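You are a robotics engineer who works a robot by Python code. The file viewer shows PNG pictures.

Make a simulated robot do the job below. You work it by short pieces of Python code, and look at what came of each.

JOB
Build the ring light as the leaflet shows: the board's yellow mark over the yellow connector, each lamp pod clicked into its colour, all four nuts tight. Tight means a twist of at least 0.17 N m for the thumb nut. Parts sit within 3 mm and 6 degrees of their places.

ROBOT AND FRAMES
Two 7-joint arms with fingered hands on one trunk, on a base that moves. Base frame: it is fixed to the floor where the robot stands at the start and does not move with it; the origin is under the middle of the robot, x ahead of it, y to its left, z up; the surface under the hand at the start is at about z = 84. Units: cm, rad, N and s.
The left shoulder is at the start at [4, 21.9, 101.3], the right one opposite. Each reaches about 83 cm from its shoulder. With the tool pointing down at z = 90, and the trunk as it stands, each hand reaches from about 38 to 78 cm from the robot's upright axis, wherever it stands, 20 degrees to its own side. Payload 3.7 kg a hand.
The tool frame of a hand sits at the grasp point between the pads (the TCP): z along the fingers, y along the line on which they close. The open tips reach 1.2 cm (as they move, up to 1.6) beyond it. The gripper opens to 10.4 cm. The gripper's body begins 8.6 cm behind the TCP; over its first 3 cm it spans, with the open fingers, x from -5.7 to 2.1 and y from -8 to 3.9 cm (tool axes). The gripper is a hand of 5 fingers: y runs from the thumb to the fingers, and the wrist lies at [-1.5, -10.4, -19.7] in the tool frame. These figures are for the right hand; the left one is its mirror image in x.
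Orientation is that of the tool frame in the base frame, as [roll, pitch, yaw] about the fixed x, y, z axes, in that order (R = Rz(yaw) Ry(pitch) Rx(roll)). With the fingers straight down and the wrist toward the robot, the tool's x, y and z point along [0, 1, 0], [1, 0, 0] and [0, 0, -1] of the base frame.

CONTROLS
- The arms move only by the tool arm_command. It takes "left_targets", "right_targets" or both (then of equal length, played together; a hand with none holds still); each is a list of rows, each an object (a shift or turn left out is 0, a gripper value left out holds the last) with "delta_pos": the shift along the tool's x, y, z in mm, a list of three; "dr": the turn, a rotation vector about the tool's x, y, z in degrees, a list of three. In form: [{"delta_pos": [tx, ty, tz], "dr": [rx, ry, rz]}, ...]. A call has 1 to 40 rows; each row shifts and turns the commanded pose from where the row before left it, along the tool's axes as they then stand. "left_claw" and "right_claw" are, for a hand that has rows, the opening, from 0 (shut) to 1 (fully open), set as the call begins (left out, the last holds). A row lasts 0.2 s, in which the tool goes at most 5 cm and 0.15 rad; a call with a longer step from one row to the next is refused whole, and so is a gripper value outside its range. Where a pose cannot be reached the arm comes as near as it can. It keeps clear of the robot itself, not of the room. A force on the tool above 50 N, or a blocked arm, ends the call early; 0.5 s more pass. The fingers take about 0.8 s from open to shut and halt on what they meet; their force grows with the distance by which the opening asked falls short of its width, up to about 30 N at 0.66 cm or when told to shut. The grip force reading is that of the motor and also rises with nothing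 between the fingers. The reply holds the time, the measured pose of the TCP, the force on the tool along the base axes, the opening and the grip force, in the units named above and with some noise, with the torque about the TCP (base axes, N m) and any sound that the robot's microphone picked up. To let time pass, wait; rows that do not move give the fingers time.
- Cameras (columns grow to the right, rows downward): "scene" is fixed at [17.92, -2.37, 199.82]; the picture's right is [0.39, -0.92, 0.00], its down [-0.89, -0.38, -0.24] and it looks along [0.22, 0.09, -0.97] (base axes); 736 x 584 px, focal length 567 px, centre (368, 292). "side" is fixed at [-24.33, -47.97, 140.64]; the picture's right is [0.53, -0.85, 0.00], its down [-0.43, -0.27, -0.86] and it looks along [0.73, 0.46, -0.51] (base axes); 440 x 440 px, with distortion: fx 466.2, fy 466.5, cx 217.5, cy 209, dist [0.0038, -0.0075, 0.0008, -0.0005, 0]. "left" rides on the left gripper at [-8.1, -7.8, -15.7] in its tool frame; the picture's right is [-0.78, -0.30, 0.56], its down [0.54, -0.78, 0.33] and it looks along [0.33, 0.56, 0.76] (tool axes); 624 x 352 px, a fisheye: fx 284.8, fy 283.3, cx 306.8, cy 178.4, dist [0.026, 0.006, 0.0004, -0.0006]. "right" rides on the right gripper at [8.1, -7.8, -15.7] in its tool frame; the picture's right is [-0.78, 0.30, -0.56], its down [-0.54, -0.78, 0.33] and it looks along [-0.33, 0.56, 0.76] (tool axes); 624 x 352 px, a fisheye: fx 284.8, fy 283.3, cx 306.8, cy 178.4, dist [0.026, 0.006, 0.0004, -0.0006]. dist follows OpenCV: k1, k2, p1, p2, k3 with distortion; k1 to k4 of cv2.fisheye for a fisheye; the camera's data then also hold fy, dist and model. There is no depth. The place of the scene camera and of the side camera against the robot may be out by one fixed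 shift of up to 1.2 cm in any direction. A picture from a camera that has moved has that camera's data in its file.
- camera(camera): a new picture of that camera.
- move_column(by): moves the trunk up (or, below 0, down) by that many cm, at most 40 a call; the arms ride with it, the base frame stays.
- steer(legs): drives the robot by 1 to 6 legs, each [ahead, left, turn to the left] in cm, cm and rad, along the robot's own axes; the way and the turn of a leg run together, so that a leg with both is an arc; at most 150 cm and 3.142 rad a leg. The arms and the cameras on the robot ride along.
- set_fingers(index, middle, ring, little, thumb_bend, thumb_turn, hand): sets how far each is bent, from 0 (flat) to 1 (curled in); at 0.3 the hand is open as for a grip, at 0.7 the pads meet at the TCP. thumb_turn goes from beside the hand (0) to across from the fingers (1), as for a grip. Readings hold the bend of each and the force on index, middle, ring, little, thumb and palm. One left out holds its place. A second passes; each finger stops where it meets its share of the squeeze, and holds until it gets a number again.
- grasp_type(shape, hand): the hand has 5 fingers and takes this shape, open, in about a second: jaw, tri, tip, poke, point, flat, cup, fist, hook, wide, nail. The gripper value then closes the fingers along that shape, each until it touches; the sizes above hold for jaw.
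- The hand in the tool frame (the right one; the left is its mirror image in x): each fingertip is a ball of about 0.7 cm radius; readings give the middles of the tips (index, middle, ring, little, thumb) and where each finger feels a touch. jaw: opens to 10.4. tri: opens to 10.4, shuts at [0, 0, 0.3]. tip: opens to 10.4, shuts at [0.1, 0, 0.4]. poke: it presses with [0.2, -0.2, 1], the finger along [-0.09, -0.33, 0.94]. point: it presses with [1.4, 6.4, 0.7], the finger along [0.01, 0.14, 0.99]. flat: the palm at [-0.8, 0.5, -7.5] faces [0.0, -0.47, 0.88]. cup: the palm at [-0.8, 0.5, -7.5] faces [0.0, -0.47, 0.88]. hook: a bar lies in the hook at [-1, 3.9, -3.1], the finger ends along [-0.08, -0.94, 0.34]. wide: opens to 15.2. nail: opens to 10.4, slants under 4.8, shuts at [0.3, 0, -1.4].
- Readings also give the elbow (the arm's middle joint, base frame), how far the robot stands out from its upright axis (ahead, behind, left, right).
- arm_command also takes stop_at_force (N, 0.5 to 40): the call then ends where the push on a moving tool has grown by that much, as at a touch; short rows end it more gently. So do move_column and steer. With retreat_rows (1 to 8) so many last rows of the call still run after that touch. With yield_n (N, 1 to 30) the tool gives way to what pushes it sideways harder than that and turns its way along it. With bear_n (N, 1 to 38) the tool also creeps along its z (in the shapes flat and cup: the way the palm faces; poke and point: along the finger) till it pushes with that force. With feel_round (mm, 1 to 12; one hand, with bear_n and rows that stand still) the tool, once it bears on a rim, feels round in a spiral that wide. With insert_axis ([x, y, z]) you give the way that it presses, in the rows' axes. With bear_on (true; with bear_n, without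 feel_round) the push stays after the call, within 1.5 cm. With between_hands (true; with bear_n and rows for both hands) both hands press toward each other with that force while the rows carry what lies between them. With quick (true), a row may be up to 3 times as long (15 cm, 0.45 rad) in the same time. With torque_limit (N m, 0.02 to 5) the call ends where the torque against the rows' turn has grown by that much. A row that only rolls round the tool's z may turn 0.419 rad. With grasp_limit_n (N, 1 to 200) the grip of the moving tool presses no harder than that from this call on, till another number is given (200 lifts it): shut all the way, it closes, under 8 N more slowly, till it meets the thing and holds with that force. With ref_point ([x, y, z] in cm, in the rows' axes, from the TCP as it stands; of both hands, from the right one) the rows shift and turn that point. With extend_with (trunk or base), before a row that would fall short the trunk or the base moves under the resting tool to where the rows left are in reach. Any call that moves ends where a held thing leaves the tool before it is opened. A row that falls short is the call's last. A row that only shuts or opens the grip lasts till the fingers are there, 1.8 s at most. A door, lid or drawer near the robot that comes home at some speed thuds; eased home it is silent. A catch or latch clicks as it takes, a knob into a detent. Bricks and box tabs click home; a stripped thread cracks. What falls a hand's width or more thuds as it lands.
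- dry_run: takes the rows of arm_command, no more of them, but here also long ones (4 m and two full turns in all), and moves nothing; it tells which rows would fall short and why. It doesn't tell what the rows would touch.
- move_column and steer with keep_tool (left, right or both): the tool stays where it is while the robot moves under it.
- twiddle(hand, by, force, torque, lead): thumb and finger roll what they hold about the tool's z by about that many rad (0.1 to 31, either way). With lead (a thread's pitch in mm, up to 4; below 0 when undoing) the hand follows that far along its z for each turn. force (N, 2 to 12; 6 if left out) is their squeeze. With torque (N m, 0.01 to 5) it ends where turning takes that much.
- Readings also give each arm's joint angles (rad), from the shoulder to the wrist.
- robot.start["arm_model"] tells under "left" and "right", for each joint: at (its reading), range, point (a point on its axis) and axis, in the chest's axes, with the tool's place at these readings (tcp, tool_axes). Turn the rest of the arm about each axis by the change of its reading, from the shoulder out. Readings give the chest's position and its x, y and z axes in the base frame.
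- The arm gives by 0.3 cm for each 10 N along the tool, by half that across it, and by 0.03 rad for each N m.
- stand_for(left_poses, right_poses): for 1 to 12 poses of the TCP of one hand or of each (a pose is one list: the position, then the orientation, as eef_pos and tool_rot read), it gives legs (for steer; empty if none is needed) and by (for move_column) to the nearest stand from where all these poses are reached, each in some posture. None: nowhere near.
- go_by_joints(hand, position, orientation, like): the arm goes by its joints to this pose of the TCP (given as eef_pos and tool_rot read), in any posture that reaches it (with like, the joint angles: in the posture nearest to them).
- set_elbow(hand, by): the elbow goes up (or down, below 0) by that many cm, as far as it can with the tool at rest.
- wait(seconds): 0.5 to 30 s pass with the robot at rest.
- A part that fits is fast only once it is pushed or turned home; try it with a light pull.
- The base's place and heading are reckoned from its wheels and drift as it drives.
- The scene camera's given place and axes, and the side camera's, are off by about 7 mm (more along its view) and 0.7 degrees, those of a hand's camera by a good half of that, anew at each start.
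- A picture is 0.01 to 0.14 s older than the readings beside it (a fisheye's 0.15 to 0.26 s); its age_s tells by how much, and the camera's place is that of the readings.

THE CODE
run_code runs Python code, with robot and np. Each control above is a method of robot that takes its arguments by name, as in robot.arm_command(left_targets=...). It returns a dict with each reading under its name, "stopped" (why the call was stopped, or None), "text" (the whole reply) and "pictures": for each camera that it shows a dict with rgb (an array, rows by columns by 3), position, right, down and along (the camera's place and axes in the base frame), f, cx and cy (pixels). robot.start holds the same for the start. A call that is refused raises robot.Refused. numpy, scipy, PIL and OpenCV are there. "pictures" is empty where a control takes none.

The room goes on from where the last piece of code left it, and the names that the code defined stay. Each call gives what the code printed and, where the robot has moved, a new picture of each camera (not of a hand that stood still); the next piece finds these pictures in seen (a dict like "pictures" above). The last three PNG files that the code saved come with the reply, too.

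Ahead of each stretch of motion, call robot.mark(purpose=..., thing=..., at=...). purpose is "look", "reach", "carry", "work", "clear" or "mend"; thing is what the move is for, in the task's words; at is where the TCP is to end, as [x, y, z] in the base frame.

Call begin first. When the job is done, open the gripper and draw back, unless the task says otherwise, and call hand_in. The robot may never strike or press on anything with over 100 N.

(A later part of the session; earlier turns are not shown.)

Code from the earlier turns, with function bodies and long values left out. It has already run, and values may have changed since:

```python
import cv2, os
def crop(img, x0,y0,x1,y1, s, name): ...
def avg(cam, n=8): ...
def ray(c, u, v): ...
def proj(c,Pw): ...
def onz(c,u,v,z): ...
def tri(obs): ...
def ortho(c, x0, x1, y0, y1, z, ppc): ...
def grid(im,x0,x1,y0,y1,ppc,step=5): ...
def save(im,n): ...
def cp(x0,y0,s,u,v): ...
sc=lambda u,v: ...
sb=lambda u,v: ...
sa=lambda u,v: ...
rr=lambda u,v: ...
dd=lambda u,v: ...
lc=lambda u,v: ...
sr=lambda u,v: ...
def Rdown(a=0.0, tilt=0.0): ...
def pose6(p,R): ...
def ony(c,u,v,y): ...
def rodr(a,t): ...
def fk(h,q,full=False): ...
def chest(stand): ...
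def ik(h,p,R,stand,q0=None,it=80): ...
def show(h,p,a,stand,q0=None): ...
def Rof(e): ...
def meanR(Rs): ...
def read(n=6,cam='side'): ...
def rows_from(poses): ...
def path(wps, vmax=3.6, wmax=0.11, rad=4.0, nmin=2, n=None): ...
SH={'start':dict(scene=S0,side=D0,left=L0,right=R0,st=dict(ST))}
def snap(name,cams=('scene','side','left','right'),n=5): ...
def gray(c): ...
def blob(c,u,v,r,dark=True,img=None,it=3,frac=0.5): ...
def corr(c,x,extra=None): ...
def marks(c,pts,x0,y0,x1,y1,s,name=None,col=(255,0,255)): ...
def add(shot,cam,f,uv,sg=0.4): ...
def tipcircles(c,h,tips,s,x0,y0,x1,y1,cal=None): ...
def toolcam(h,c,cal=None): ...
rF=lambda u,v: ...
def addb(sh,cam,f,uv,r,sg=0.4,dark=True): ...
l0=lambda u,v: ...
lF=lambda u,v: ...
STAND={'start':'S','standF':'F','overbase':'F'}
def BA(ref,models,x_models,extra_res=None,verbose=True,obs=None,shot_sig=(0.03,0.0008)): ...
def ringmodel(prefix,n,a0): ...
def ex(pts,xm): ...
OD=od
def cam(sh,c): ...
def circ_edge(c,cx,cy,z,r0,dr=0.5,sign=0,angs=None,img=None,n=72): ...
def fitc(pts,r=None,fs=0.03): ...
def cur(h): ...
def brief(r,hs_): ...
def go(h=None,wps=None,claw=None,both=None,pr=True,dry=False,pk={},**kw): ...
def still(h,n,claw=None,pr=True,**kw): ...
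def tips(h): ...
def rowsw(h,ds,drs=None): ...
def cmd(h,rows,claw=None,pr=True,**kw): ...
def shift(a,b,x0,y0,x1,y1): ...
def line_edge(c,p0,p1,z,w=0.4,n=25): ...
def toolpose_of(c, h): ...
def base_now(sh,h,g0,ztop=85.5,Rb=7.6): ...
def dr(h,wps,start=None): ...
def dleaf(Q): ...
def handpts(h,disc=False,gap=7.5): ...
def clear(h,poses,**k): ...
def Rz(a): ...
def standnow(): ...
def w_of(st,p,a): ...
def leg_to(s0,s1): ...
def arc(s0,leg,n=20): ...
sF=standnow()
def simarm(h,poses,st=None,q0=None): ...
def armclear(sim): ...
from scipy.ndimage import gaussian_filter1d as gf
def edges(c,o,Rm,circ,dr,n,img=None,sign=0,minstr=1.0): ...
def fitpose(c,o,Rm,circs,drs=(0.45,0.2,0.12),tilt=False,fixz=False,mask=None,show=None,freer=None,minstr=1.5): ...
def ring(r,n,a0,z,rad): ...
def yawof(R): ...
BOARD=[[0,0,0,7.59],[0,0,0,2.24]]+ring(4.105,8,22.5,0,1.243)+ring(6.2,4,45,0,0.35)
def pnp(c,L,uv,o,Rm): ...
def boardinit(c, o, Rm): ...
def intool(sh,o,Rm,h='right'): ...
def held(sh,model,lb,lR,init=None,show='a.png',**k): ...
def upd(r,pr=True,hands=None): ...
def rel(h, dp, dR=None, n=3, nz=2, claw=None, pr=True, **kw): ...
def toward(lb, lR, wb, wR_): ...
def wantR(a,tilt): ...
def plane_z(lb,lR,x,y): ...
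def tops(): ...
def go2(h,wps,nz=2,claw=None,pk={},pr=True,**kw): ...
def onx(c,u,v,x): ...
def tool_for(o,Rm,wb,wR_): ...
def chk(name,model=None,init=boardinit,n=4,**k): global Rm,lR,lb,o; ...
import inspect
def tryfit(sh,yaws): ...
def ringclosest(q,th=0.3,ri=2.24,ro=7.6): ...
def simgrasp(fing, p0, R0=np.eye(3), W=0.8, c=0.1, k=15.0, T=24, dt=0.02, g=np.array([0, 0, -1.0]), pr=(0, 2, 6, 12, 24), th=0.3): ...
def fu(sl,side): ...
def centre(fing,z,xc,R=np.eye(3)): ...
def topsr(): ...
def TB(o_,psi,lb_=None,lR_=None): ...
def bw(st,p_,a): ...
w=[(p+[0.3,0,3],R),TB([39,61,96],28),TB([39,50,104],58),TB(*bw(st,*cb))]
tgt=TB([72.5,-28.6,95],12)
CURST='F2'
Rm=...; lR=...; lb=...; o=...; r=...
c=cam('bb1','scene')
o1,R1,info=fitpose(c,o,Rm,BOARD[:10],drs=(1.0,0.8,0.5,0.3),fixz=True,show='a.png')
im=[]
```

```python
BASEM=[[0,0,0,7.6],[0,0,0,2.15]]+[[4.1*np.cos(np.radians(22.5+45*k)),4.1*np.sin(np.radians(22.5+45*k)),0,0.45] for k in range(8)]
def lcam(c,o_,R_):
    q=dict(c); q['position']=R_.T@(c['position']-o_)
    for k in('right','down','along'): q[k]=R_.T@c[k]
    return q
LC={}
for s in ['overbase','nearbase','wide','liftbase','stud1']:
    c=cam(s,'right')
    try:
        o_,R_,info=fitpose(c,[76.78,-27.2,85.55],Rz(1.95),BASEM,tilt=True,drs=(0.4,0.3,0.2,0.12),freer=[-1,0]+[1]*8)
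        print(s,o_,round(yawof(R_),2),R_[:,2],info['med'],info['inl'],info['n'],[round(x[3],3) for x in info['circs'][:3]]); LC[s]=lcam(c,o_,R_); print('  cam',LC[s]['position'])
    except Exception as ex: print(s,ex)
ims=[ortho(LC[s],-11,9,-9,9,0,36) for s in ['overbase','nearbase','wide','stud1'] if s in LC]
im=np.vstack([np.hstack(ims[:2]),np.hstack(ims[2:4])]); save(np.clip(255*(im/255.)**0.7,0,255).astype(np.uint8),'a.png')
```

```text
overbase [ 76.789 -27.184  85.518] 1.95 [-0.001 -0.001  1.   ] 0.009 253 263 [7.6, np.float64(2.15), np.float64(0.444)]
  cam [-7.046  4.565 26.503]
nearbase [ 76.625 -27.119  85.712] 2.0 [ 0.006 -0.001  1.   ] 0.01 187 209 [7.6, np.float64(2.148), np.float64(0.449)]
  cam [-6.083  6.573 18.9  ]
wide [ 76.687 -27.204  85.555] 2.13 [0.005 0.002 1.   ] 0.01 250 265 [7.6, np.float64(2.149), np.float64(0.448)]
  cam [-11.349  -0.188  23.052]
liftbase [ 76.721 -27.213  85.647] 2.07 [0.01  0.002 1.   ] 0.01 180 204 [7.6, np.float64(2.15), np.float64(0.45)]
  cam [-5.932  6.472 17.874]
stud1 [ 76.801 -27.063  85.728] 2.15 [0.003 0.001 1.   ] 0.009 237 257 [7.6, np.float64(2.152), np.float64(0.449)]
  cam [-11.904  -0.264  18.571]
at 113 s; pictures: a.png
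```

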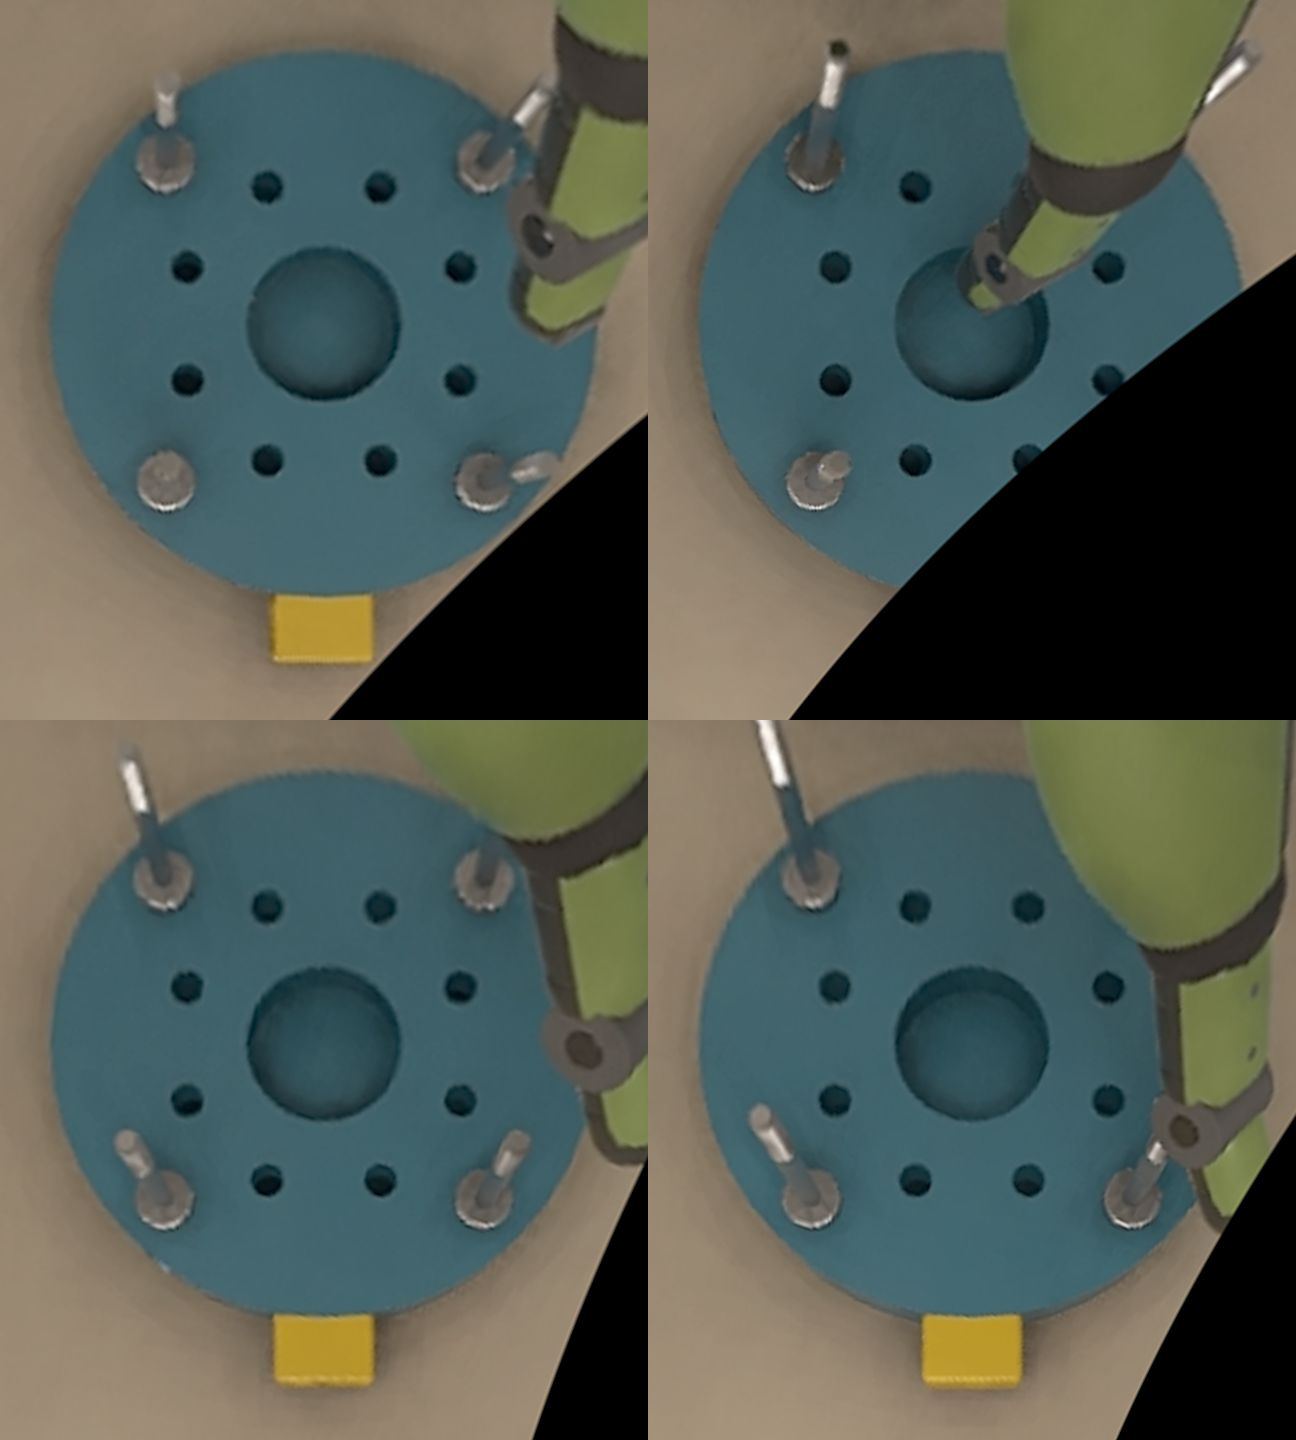

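```python
c=cam('bb1','right')
im=ortho(c,60,86,-36,-14,85.5,45); im=np.clip(255*(im/255.)**0.7,0,255).astype(np.uint8)
def drawc(im,x1,y1,ppc,cx,cy,r,col=(255,0,0)): cv2.circle(im,(int(round(((y1-cy)*ppc-0.5)*16)),int(round(((x1-cx)*ppc-0.5)*16))),int(r*ppc*16),col,1,cv2.LINE_AA,4)
im=np.ascontiguousarray(im); drawc(im,86,-14,45,76.75,-27.18,7.6)
for sx,sy in[(-9.4,1.4),(-9.4,-1.4),(-7.5,1.4)]:
    q=Rz(2)[:2,:2]@[sx,sy]+[76.75,-27.18]; drawc(im,86,-14,45,*q,0.08)
save(im,'a.png')
c=cam('bb1','scene'); im=np.ascontiguousarray(ortho(c,62,84,-39,-17,95.05,45)); 
for b in BOARD:
    q=Rm@np.array(b[:3])+o; drawc(im,84,-17,45,q[0],q[1],b[3])
save(im,'b.png')
```

```text
at 113 s; pictures: a.png, b.png
```

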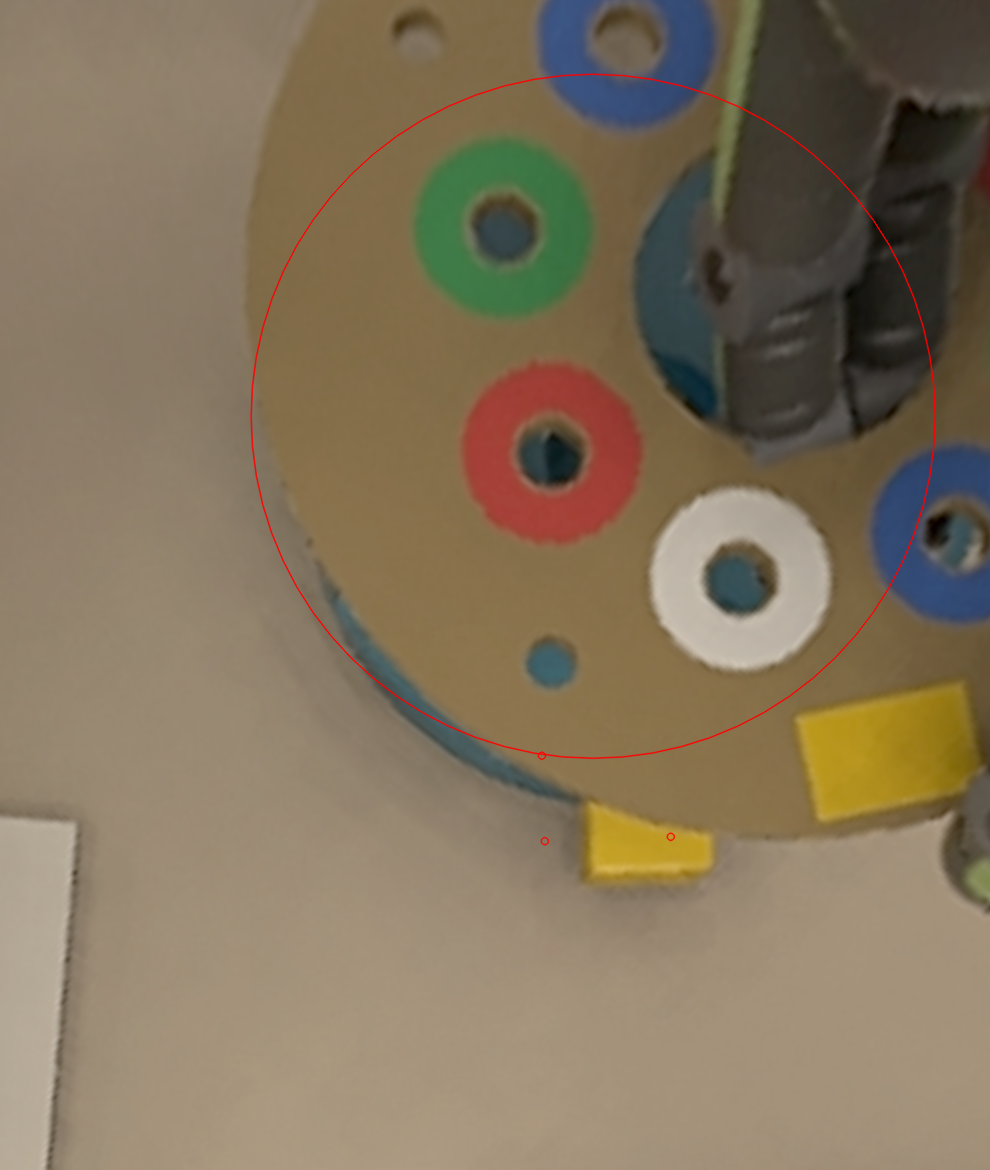

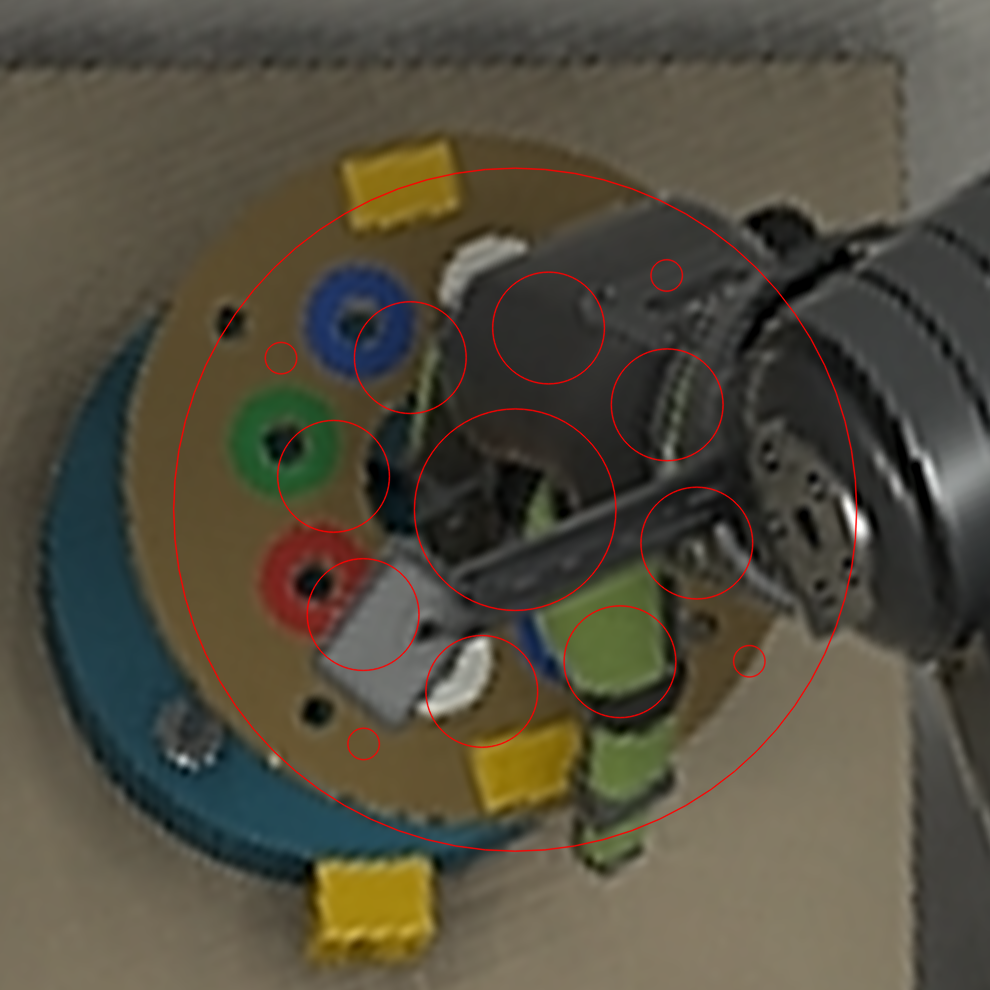

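```python
BOARD2=[[0,0,0,7.59,-8,75]]+[BOARD[2+k] for k in (0,1,2,3,4)]+[BOARD[10],BOARD[11]]
l2,R2,o2,Rm2=held('bb1',BOARD2,lb,lR,boardinit,show=None)
lb,lR=l2,R2
tgt=TB([76.02,-28.2,90.75],1.6)
robot.mark(purpose='carry',thing='board',at=[float(v) for v in tgt[0]])
r=go2('right',[TB([75.5,-28.2,92.8],3),tgt],nz=3,pk=dict(vmax=2.0,rad=2))
snap('bb2',('right','scene'),5); STAND['bb2']=CURST
lb,lR,o,Rm=held('bb2',BOARD2,lb,lR,boardinit); topsr()
c=cam('bb2','right'); im=np.ascontiguousarray(np.clip(255*(ortho(c,64,86,-37,-17,85.55,50)/255.)**0.7,0,255).astype(np.uint8)); drawc(im,86,-17,50,76.02,-28.2,7.6)
for k in range(4):
    q=6.2*np.array([np.cos(np.radians(46.6+90*k)),np.sin(np.radians(46.6+90*k))])+[76.02,-28.2]; drawc(im,86,-17,50,*q,0.78)
save(im,'b.png')
```

```text
held: world [ 72.693 -28.452  95.03 ] yaw 12.15 n [-0.006 -0.027  1.   ] fit 0.01 244 / 251 | in tool [ 0.093  3.872 -1.887] [-0.08  -0.204 -0.976] [-0.15  0.97 -0.19]
t 114.7 stopped: None
   right_eef_pos: [71.93, -29.16, 89.63]
   right_tool_rot: [-2.931, 0.076, 1.753]
   right_wrist_force: [0.1, 0.0, -0.9]
   right_mean force: [0.19, 0.15, -1.02]
   right_ft_torque: [0.0, 0.02, 0.0]
   right_finger_gap: 3.9
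   right_grip_force: 4.5
   right_finger forces: [3.2, 1.0, 0.1, 0.0, 3.9, 0.1]
   right_fingertips: [[0.59, 1.27, 0.15], [-1.05, 1.27, 0.27], [-2.41, -0.69, -5.49], [-3.6, -0.8, -6.08], [-0.14, -4.09, 0.41]]
   right_touch: [[0.89, 1.8, -1.22], [-1.61, 2.6, -1.2], -, -, [-0.09, -3.55, -0.19]]
   right_joint angles: [1.445, 1.054, -1.363, 1.382, 1.253, -1.283, 0.403]
   right_elbow: [40.13, -44.34, 109.14]
  >> right joints allow a turn about the tool's z of: [1.92, -1.222]
held: world [ 76.134 -28.248  90.758] yaw 1.71 n [ 0.007 -0.004  1.   ] fit 0.01 244 / 252 | in tool [ 0.091  3.871 -1.914] [-0.082 -0.205 -0.975] [-0.151  0.97  -0.192]
top at index -1.49 middle -1.28 thumb -0.18
at 115 s; pictures: scene, right, side, a.png, b.png
```

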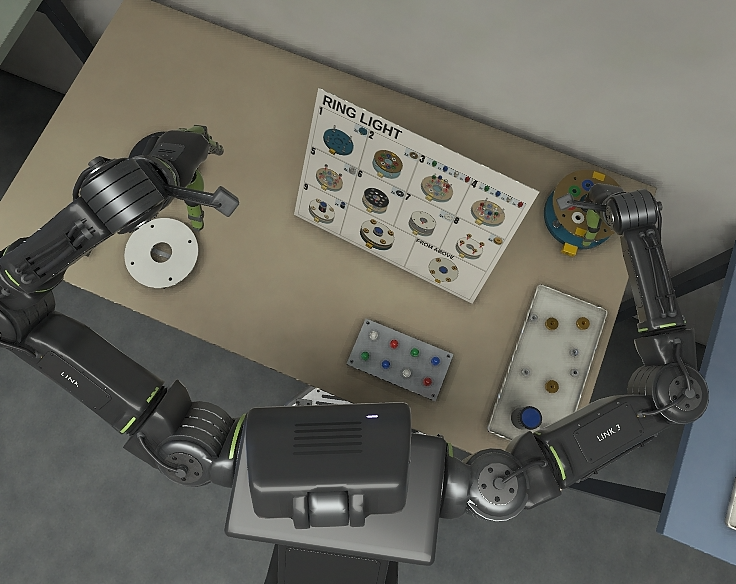

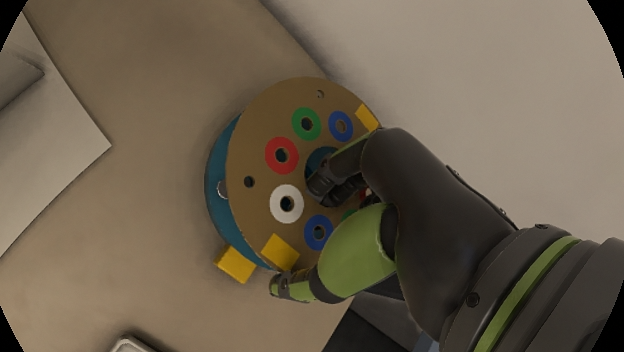

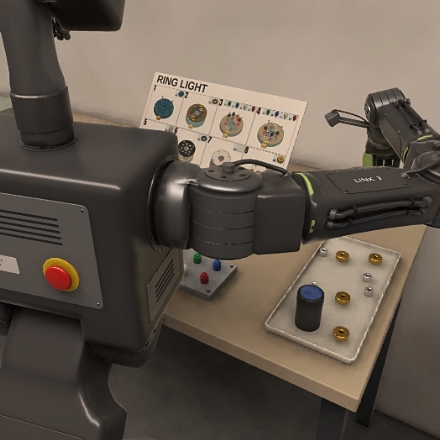

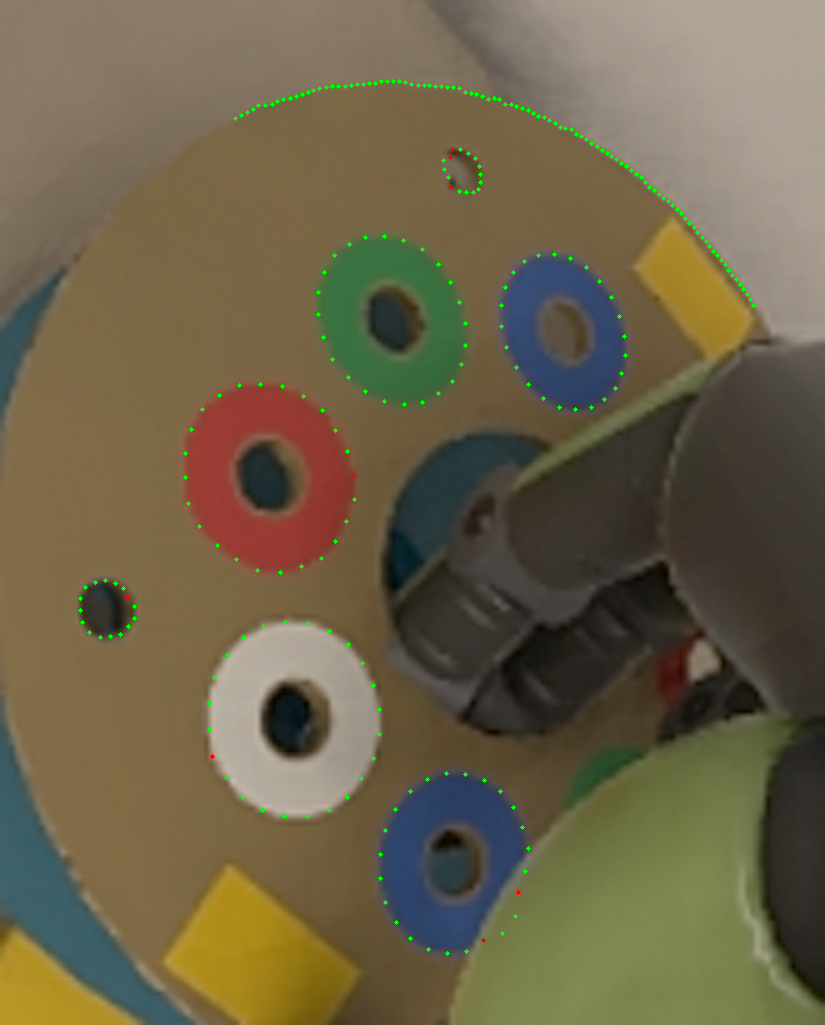

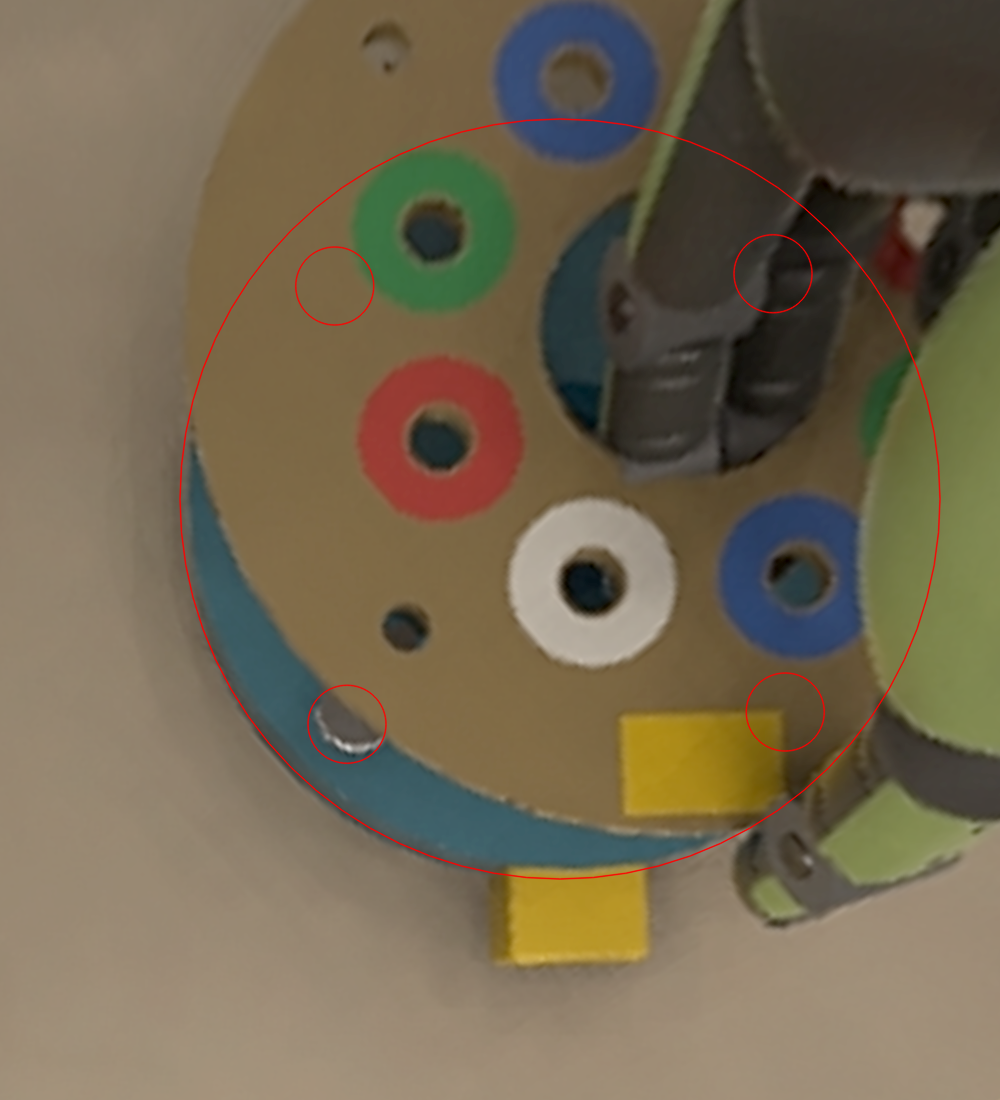

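```python
def prof_edges(c,P0,N_,w,chan=None,sign=0,minstr=1.0,sm=0.6):
    # P0: points (n,3), N_: unit normals (n,3); returns pixel of strongest edge along each normal
    g=c.get('f32',c['rgb'].astype(np.float32)); 
    if chan is not None: g=(g@np.array(chan,np.float32))[...,None].astype(np.float32)
    ss=np.linspace(-w,w,31); uv=proj(c,P0[:,None]+ss[None,:,None]*N_[:,None]).astype(np.float32)
    pr=cv2.remap(g,uv[...,0],uv[...,1],cv2.INTER_CUBIC).reshape(len(P0),31,-1); ln=np.linalg.norm(uv[:,-1]-uv[:,0],axis=1).mean()
    d=gf(pr,max(1.0,sm*30/ln),axis=1,order=1,mode='nearest')*30/ln; d=np.linalg.norm(d,axis=2) if sign==0 else sign*d.mean(2)
    out=np.full(len(P0),np.nan)
    for i in range(len(P0)):
        k=np.argmax(d[i])
        if 1<k<29 and d[i,k]>minstr: out[i]=np.interp(k+0.5*(d[i,k-1]-d[i,k+1])/(d[i,k-1]-2*d[i,k]+d[i,k+1]),np.arange(31),ss)
    return out
def arcP(cx,cy,z,r,a0,a1,n): a=np.radians(np.linspace(a0,a1,n)); N_=np.c_[np.cos(a),np.sin(a),0*a]; return np.array([cx,cy,z])+r*N_,N_
def lineP(p0,p1,nrm,n): return np.linspace(p0,p1,n),np.tile(np.array(nrm,float),(n,1))
c=cam('bb2','right'); oB_,RB_=np.array([76.18,-28.36,85.55]),Rz(1.7)
ims=[]
for q in [lcam(c,oB_,RB_),LC['overbase'],LC['wide']]:
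    print(q['position'])
    im=np.ascontiguousarray(np.clip(255*(ortho(q,-10.5,2,-3.5,8.5,0,60)/255.)**0.6,0,255).astype(np.uint8))
    for a in np.radians(np.arange(80,210,5)): drawc(im,2,8.5,60,7.6*np.cos(a),7.6*np.sin(a),0.02)
    for a in np.radians(np.arange(0,360,30)): drawc(im,2,8.5,60,-4.384+0.78*np.cos(a),4.384+0.78*np.sin(a),0.02)
    for sx,sy in[(-9.4,1.4),(-9.4,-1.4),(-8.5,1.4),(-8.5,-1.4),(-9.4,0)]: drawc(im,2,8.5,60,sx,sy,0.02)
    ims.append(im)
save(np.hstack(ims),'a.png')
```

```text
[-9.859  8.095 21.066]
[-7.046  4.565 26.503]
[-11.349  -0.188  23.052]
at 115 s; pictures: none, as the robot has not moved
```

View a.png

```text
The path a.png is not an absolute path, it should start with `/`. Maybe you meant /a.png?
```

```python
import os; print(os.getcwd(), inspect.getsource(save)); print([i.shape for i in ims])
save(np.hstack(ims[:2]),'b.png')
```

```text
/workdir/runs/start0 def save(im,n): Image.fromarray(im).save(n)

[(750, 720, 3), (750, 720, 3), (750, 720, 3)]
at 115 s; pictures: b.png
```

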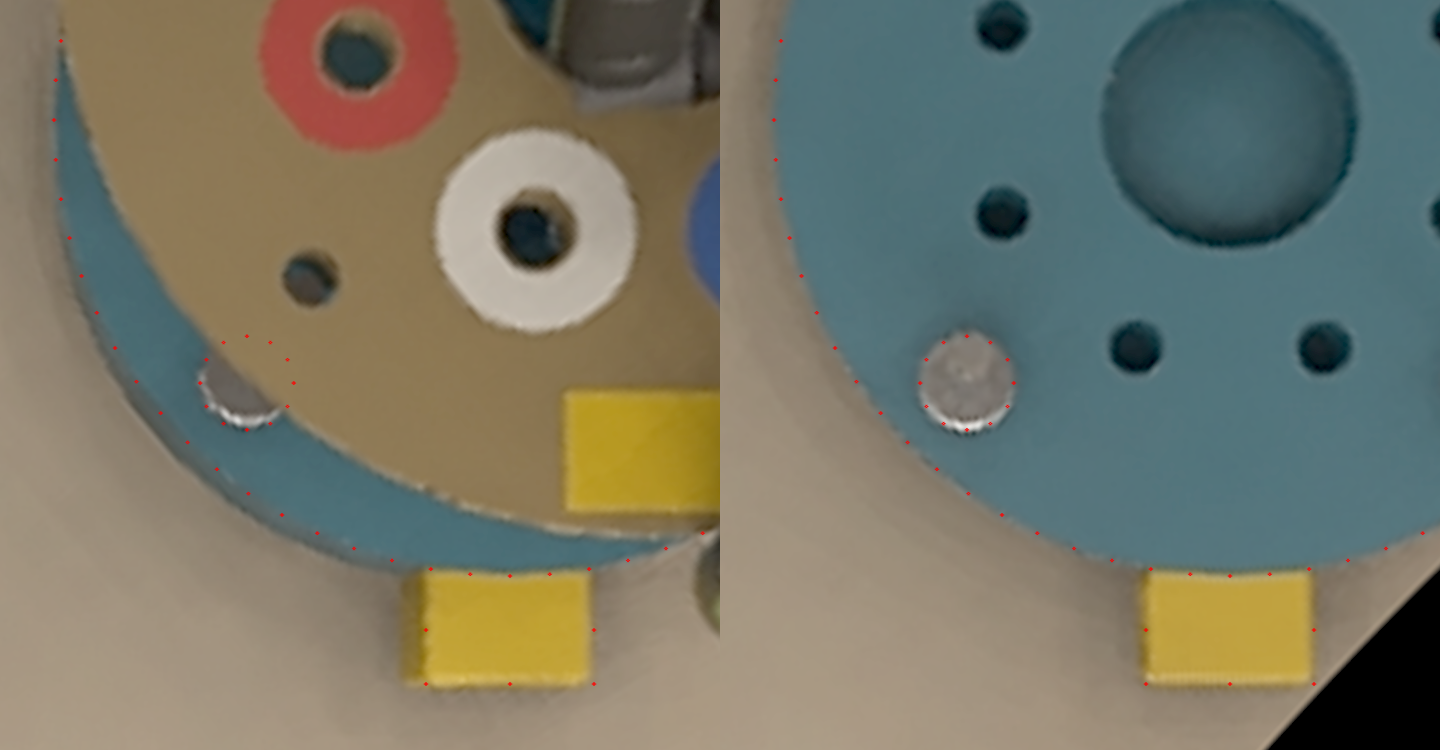

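```python
def basefeat():
    return [('rimL',)+arcP(0,0,0,7.6,88,100,8)+([1,0,-1],),('rimT',)+arcP(0,0,0,7.6,120,150,10)+([0,.5,.5],),('junc',)+arcP(0,0,0,7.6,173,187,8)+([1,0,-1],),
     ('conR',)+lineP([-7.9,-1.4,0],[-9.1,-1.4,0],[0,-1,0],8)+([.5,.5,-1],),('conN',)+lineP([-9.4,-1,0],[-9.4,1,0],[-1,0,0],8)+([.5,.5,-1],),('conL',)+lineP([-7.9,1.4,0],[-9.1,1.4,0],[0,1,0],6)+([.5,.5,0],),
     ('col',)+arcP(-4.384,4.384,0.1,0.8,95,200,10)+([1,0,0],)]
def measure(q,w=0.25): return {n:prof_edges(q,P_,N_,w,chan=ch) for n,P_,N_,ch in basefeat()}
for nm,q in [('now',lcam(c,oB_,RB_))]+[(k,LC[k]) for k in('overbase','wide','stud1','nearbase')]:
    print(nm,{k:(round(float(np.nanmedian(v)),3),round(float(np.nanstd(v)),3)) for k,v in measure(q).items() if np.isfinite(v).any()})
STUD=np.array([b[:3] for b in BOARD[10:]],float)
def holeview(c,o_,R_,oB_,RB_,ztip=4.2,ks=(0,1),th=0.3):
    ims=[]
    for k in ks:
        hc=R_@STUD[k]+o_; q=lcam(c,hc,R_); im=np.ascontiguousarray(np.clip(255*(ortho(q,-1.2,1.2,-1.2,1.2,0,220)/255.)**0.55,0,255).astype(np.uint8))
        def dots(P_,col):
            L=(P_-hc)@R_; t=(0-q['position'][2])/(L[:,2]-q['position'][2]); Q=q['position']+(L-q['position'])*t[:,None]
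            for x in Q: drawc(im,1.2,1.2,220,x[0],x[1],0.006,col)
        dots(arcP(*STUD[k][:2],0,0.35,0,350,36)[0]@R_.T+o_,(0,255,0)); dots(arcP(*STUD[k][:2],-th,0.35,0,350,24)[0]@R_.T+o_,(0,120,255)); dots(arcP(*STUD[k][:2],ztip,0.3,0,350,36)[0]@RB_.T+oB_,(255,0,0))
        ims.append(im)
    return np.hstack(ims)
save(holeview(c,o,Rm,oB_,RB_),'a.png')
```

```text
now {'rimL': (0.006, 0.016), 'rimT': (0.142, 0.096), 'junc': (-0.02, 0.007), 'conR': (-0.082, 0.005), 'conN': (0.019, 0.009), 'conL': (0.002, 0.016), 'col': (-0.055, 0.03)}
overbase {'rimL': (0.004, 0.015), 'rimT': (0.035, 0.085), 'junc': (-0.008, 0.008), 'conR': (-0.046, 0.005), 'conN': (0.001, 0.005), 'conL': (-0.028, 0.019), 'col': (0.01, 0.013)}
wide {'rimL': (-0.004, 0.008), 'rimT': (-0.023, 0.08), 'junc': (-0.011, 0.003), 'conR': (-0.03, 0.003), 'conN': (0.072, 0.009), 'conL': (-0.03, 0.008), 'col': (-0.001, 0.021)}
stud1 {'rimL': (-0.004, 0.005), 'rimT': (0.0, 0.094), 'junc': (-0.012, 0.004), 'conR': (-0.028, 0.005), 'conN': (0.105, 0.019), 'conL': (-0.034, 0.013), 'col': (-0.016, 0.039)}
nearbase {'rimL': (-0.011, 0.005), 'rimT': (0.005, 0.059), 'col': (-0.02, 0.01)}
at 115 s; pictures: a.png
```

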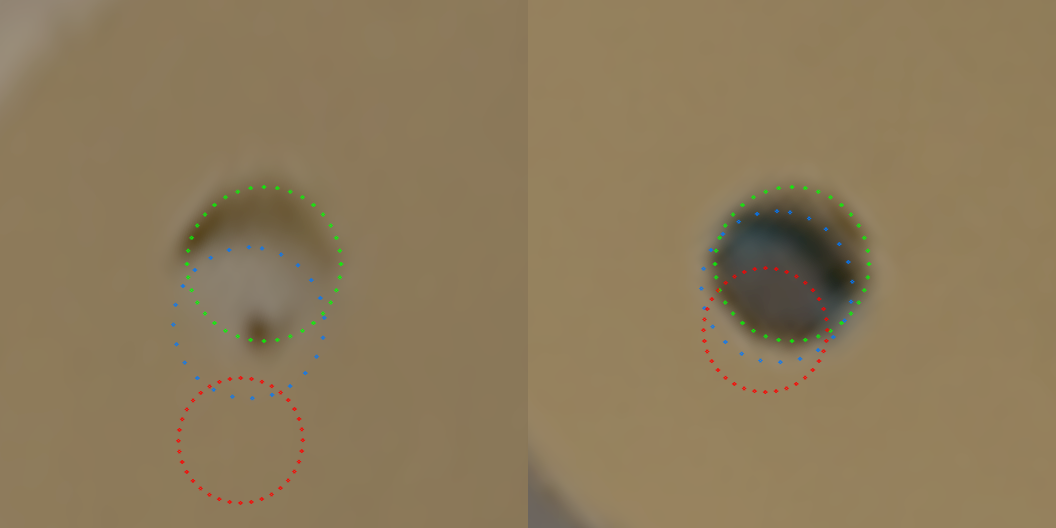

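```python
def movepart(o_,R_,o2,R2,n=3,nz=3,h='right',**kw):
    # move the held part from pose (o_,R_) to (o2,R2), both as seen from the present readings
    pc,Rc=toolpose_of(SH[list(SH)[-1]][h],h); dRw=R2@R_.T; pt=o2+dRw@(pc-o_); Rt=dRw@Rc
    return rel(h,Rc.T@(pt-pc),Rc.T@Rt,n=n,nz=nz,**kw)
oB_,RB_=np.array([76.19,-28.355,85.55]),Rz(1.5)
robot.mark(purpose='carry',thing='board',at=[71.98,-29.26,89.3])
r=movepart(o,Rm,np.array([76.19,-28.355,90.45]),RB_,n=2,nz=3,pr=False); print(r['right_eef_pos'],r['right_mean force'],r['right_finger forces'])
def fitbase(c,oB_,RB_,it=3):
    ref=dict(rimL=0.0,junc=-0.01,conR=-0.04,conN=0.015,conL=-0.03)
    for i in range(it):
        q=lcam(c,oB_,RB_); A=[];b=[]
        for n,P_,N_,ch in basefeat():
            if n not in ref: continue
            d=prof_edges(q,P_,N_,0.3 if i==0 else 0.2,chan=ch)-ref[n]; ok=np.isfinite(d)
            if ok.sum()<3: continue
            ok&=np.abs(d-np.nanmedian(d))<0.05
            for p_,n_,d_ in zip(P_[ok],N_[ok],d[ok]): A.append([n_[0],n_[1],p_[0]*n_[1]-p_[1]*n_[0]]); b.append(d_)
        A=np.array(A);b=np.array(b); x=np.linalg.lstsq(A,b,rcond=None)[0]
        oB_=oB_+RB_@[x[0],x[1],0]; RB_=RB_@Rz(np.degrees(x[2]))
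    print('base',oB_,'yaw %.2f'%yawof(RB_),'res %.3f'%np.std(A@x-b),len(b)); return oB_,RB_
snap('bb3',('right',),5); STAND['bb3']=CURST
lb,lR,o,Rm=held('bb3',BOARD2,lb,lR,boardinit,show=None); c=cam('bb3','right'); oB_,RB_=fitbase(c,oB_,RB_)
print('board in base',RB_.T@(o-oB_),yawof(RB_.T@Rm))
save(holeview(c,o,Rm,oB_,RB_,ztip=4.45,th=0.24),'a.png')
```

```text
[71.93, -29.33, 89.47] [0.15, -0.13, -1.07] [3.3, 1.1, 0.0, 0.0, 3.8, 0.1]
held: world [ 76.14  -28.165  90.551] yaw 1.26 n [-0.003 -0.     1.   ] fit 0.01 239 / 252 | in tool [ 0.089  3.871 -1.913] [-0.083 -0.206 -0.975] [-0.151  0.97  -0.192]
base [ 76.177 -28.127  85.55 ] yaw 1.71 res 0.012 38
board in base [-0.038 -0.037  5.001] -0.4489213593703868
at 116 s; pictures: scene, right, side, a.png
```

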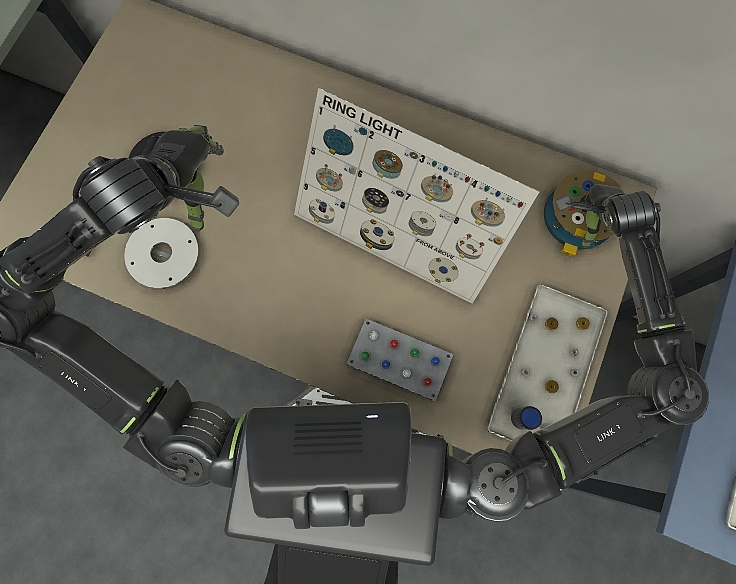

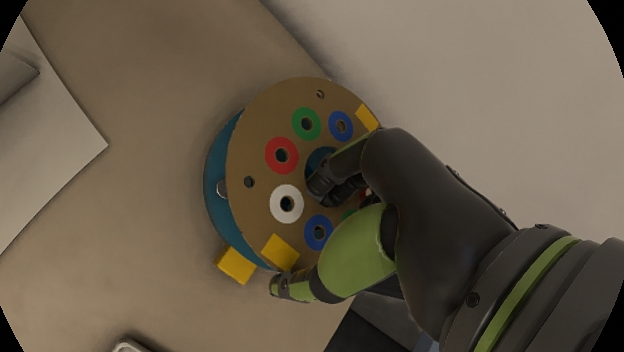

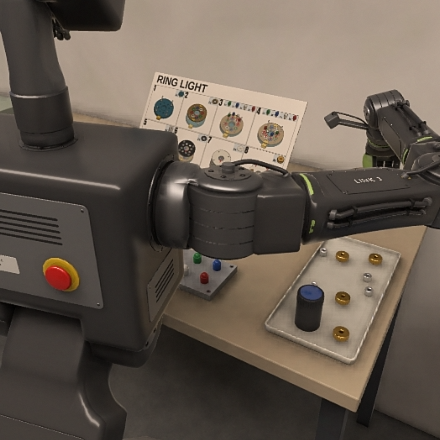

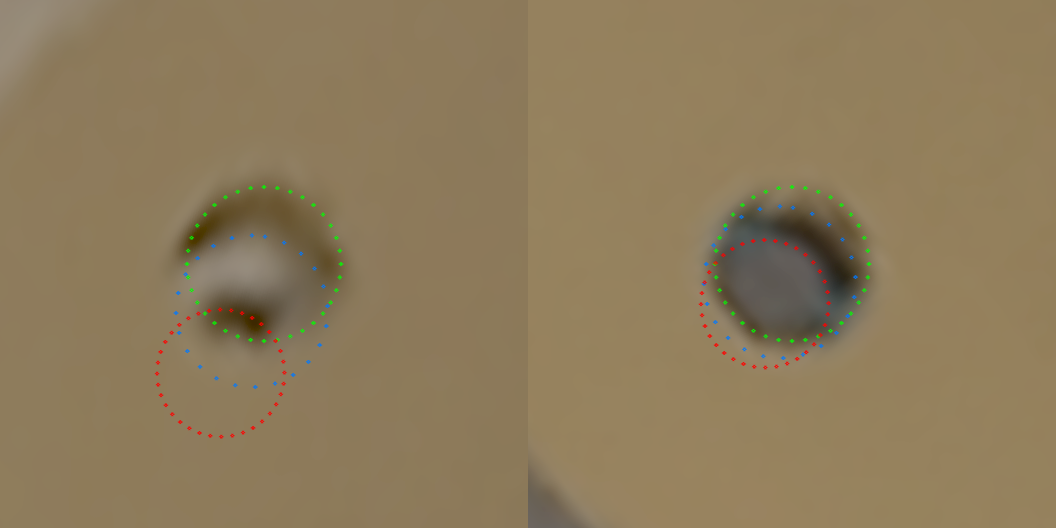

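```python
robot.mark(purpose='carry',thing='board',at=[71.96,-29.35,88.65])
r=movepart(o,Rm,o+[0.03,-0.02,-0.8],Rz(0.2)@Rm,n=5,nz=3,stop_at_force=2.0)
snap('bb4',('right',),3); STAND['bb4']=CURST
lb,lR,o,Rm=held('bb4',BOARD2[:6],lb,lR,boardinit,show=None); topsr(); c=cam('bb4','right'); oB_,RB_=fitbase(c,oB_,RB_)
print('board in base',RB_.T@(o-oB_),yawof(RB_.T@Rm))
save(holeview(c,o,Rm,oB_,RB_,ztip=4.45,th=0.24),'a.png')
```

```text
t 117.6 stopped: None
   right_eef_pos: [72.0, -29.35, 88.56]
   right_tool_rot: [-2.936, 0.083, 1.745]
   right_wrist_force: [0.3, 0.5, -0.8]
   right_mean force: [-0.2, 0.13, -0.81]
   right_ft_torque: [-0.02, 0.09, -0.03]
   right_finger_gap: 3.9
   right_grip_force: 4.1
   right_finger forces: [3.3, 1.0, 0.0, 0.1, 3.8, 0.1]
   right_fingertips: [[0.59, 1.27, 0.15], [-1.05, 1.27, 0.27], [-2.41, -0.69, -5.49], [-3.6, -0.8, -6.08], [-0.14, -4.09, 0.41]]
   right_touch: [[0.92, 1.78, -1.27], [-1.61, 2.65, -1.21], -, -, [-0.19, -3.57, -0.23]]
   right_joint angles: [1.421, 1.056, -1.368, 1.388, 1.23, -1.253, 0.422]
   right_elbow: [40.21, -44.48, 108.72]
  >> right joints allow a turn about the tool's z of: [1.92, -1.222]
held: world [ 76.17  -28.272  89.538] yaw 1.25 n [-0.003 -0.007  1.   ] fit 0.009 216 / 220 | in tool [ 0.084  3.877 -1.92 ] [-0.089 -0.208 -0.974] [-0.151  0.969 -0.193]
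top at index -1.49 middle -1.27 thumb -0.15
base [ 76.09  -28.246  85.55 ] yaw 1.31 res 0.014 37
board in base [ 0.079 -0.027  3.988] -0.06106656046495286
at 118 s; pictures: scene, right, side, a.png
```

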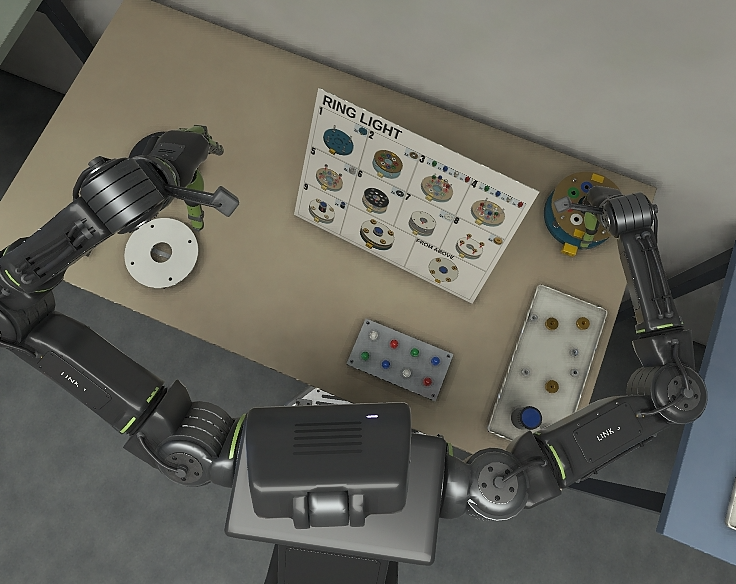

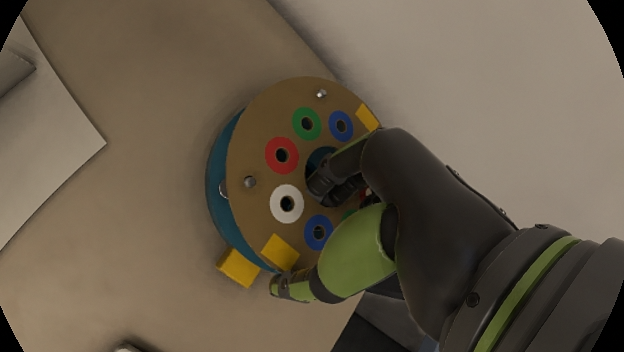

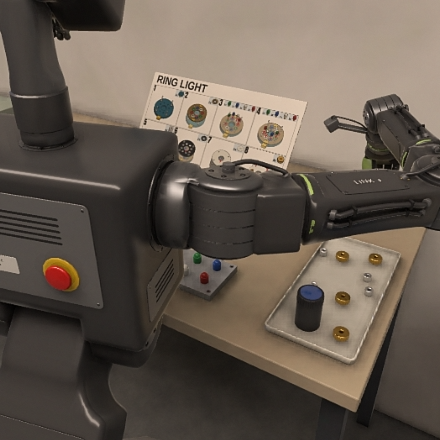

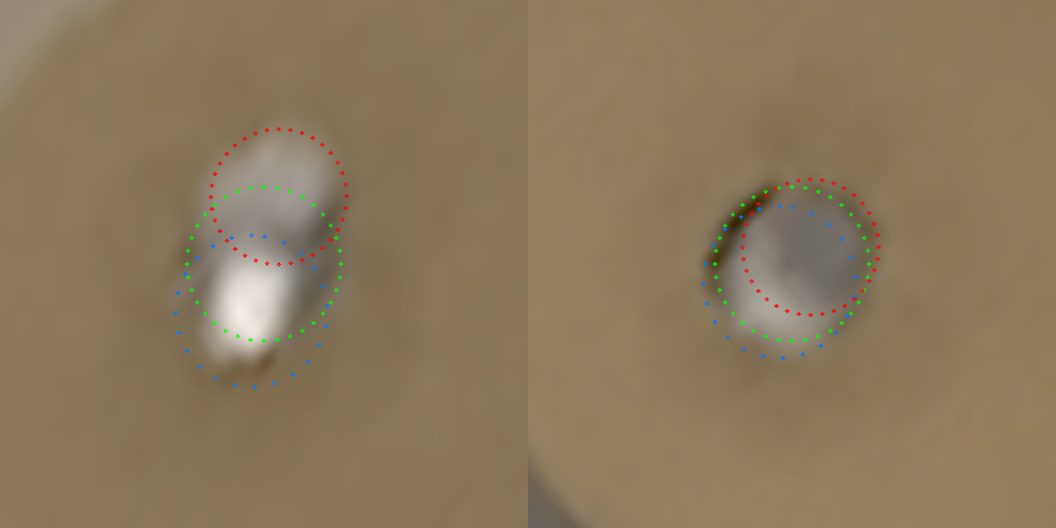

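```python
robot.mark(purpose='carry',thing='board',at=[72.0,-29.35,87.45])
r=movepart(o,Rm,o+[-0.03,0.0,-1.12],Rm,n=4,nz=0,stop_at_force=2.0)
robot.mark(purpose='clear',thing='board',at=[72.0,-29.35,87.45])
r=upd(robot.set_fingers(index=0.5,middle=0.5,thumb_bend=0.35,hand='right'),False); brief(r,['right']); print(r['right_bend'])
snap('bb5',('right',),3); STAND['bb5']=CURST
c=cam('bb5','right')
o5=np.array([76.12,-28.25,86.1]); (o5,R5,e),n=boardinit(c,o5,RB_); o5,R5,info=fitpose(c,o5,R5,BOARD2[:6],tilt=True,show='a.png'); print(o5,yawof(R5),R5[:,2],info['med'],n)
```

```text
t 119.1 stopped: None
   right_eef_pos: [72.18, -29.26, 87.45]
   right_tool_rot: [-2.936, 0.083, 1.745]
   right_wrist_force: [0.3, 0.0, -2.0]
   right_ft_torque: [-0.02, 0.02, -0.02]
   right_finger_gap: 3.9
   right_grip_force: 4.0
   right_finger forces: [3.2, 1.1, 0.0, 0.0, 3.9, 0.1]
   right_fingertips: [[0.54, 1.25, 0.17], [-1.05, 1.27, 0.27], [-2.41, -0.69, -5.49], [-3.6, -0.8, -6.08], [-0.14, -4.09, 0.41]]
   right_touch: [[0.88, 1.77, -1.23], [-1.59, 2.57, -1.15], -, -, [-0.15, -3.52, -0.19]]
   right_joint angles: [1.4, 1.056, -1.372, 1.384, 1.223, -1.23, 0.426]
   right_elbow: [40.08, -44.39, 108.24]
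  >> right joints allow a turn about the tool's z of: [1.92, -1.222]
t 120.3 stopped: None
   right_eef_pos: [72.19, -29.25, 87.5]
   right_tool_rot: [-2.938, 0.083, 1.744]
   right_wrist_force: [1.2, 0.2, -0.5]
   right_mean force: [-0.03, 0.39, -0.12]
   right_ft_torque: [0.03, 0.0, 0.01]
   right_finger_gap: 7.13
   right_grip_force: 0.1
   right_finger forces: [0.1, 0.0, 0.0, 0.1, 0.0, 0.1]
   right_fingertips: [[0.53, 3.31, 0.37], [-1.18, 3.2, 0.27], [-2.41, -0.69, -5.49], [-3.6, -0.8, -6.08], [-0.43, -5.32, 0.33]]
   right_joint angles: [1.401, 1.056, -1.372, 1.386, 1.223, -1.23, 0.426]
   right_elbow: [40.08, -44.39, 108.24]
[0.5, 0.5, 0.95, 0.96, 0.34, 1.0]
[ 75.956 -28.309  86.204] 1.4636719537038865 [ 0.003 -0.002  1.   ] 0.01 5
at 120 s; pictures: scene, right, side, a.png
```

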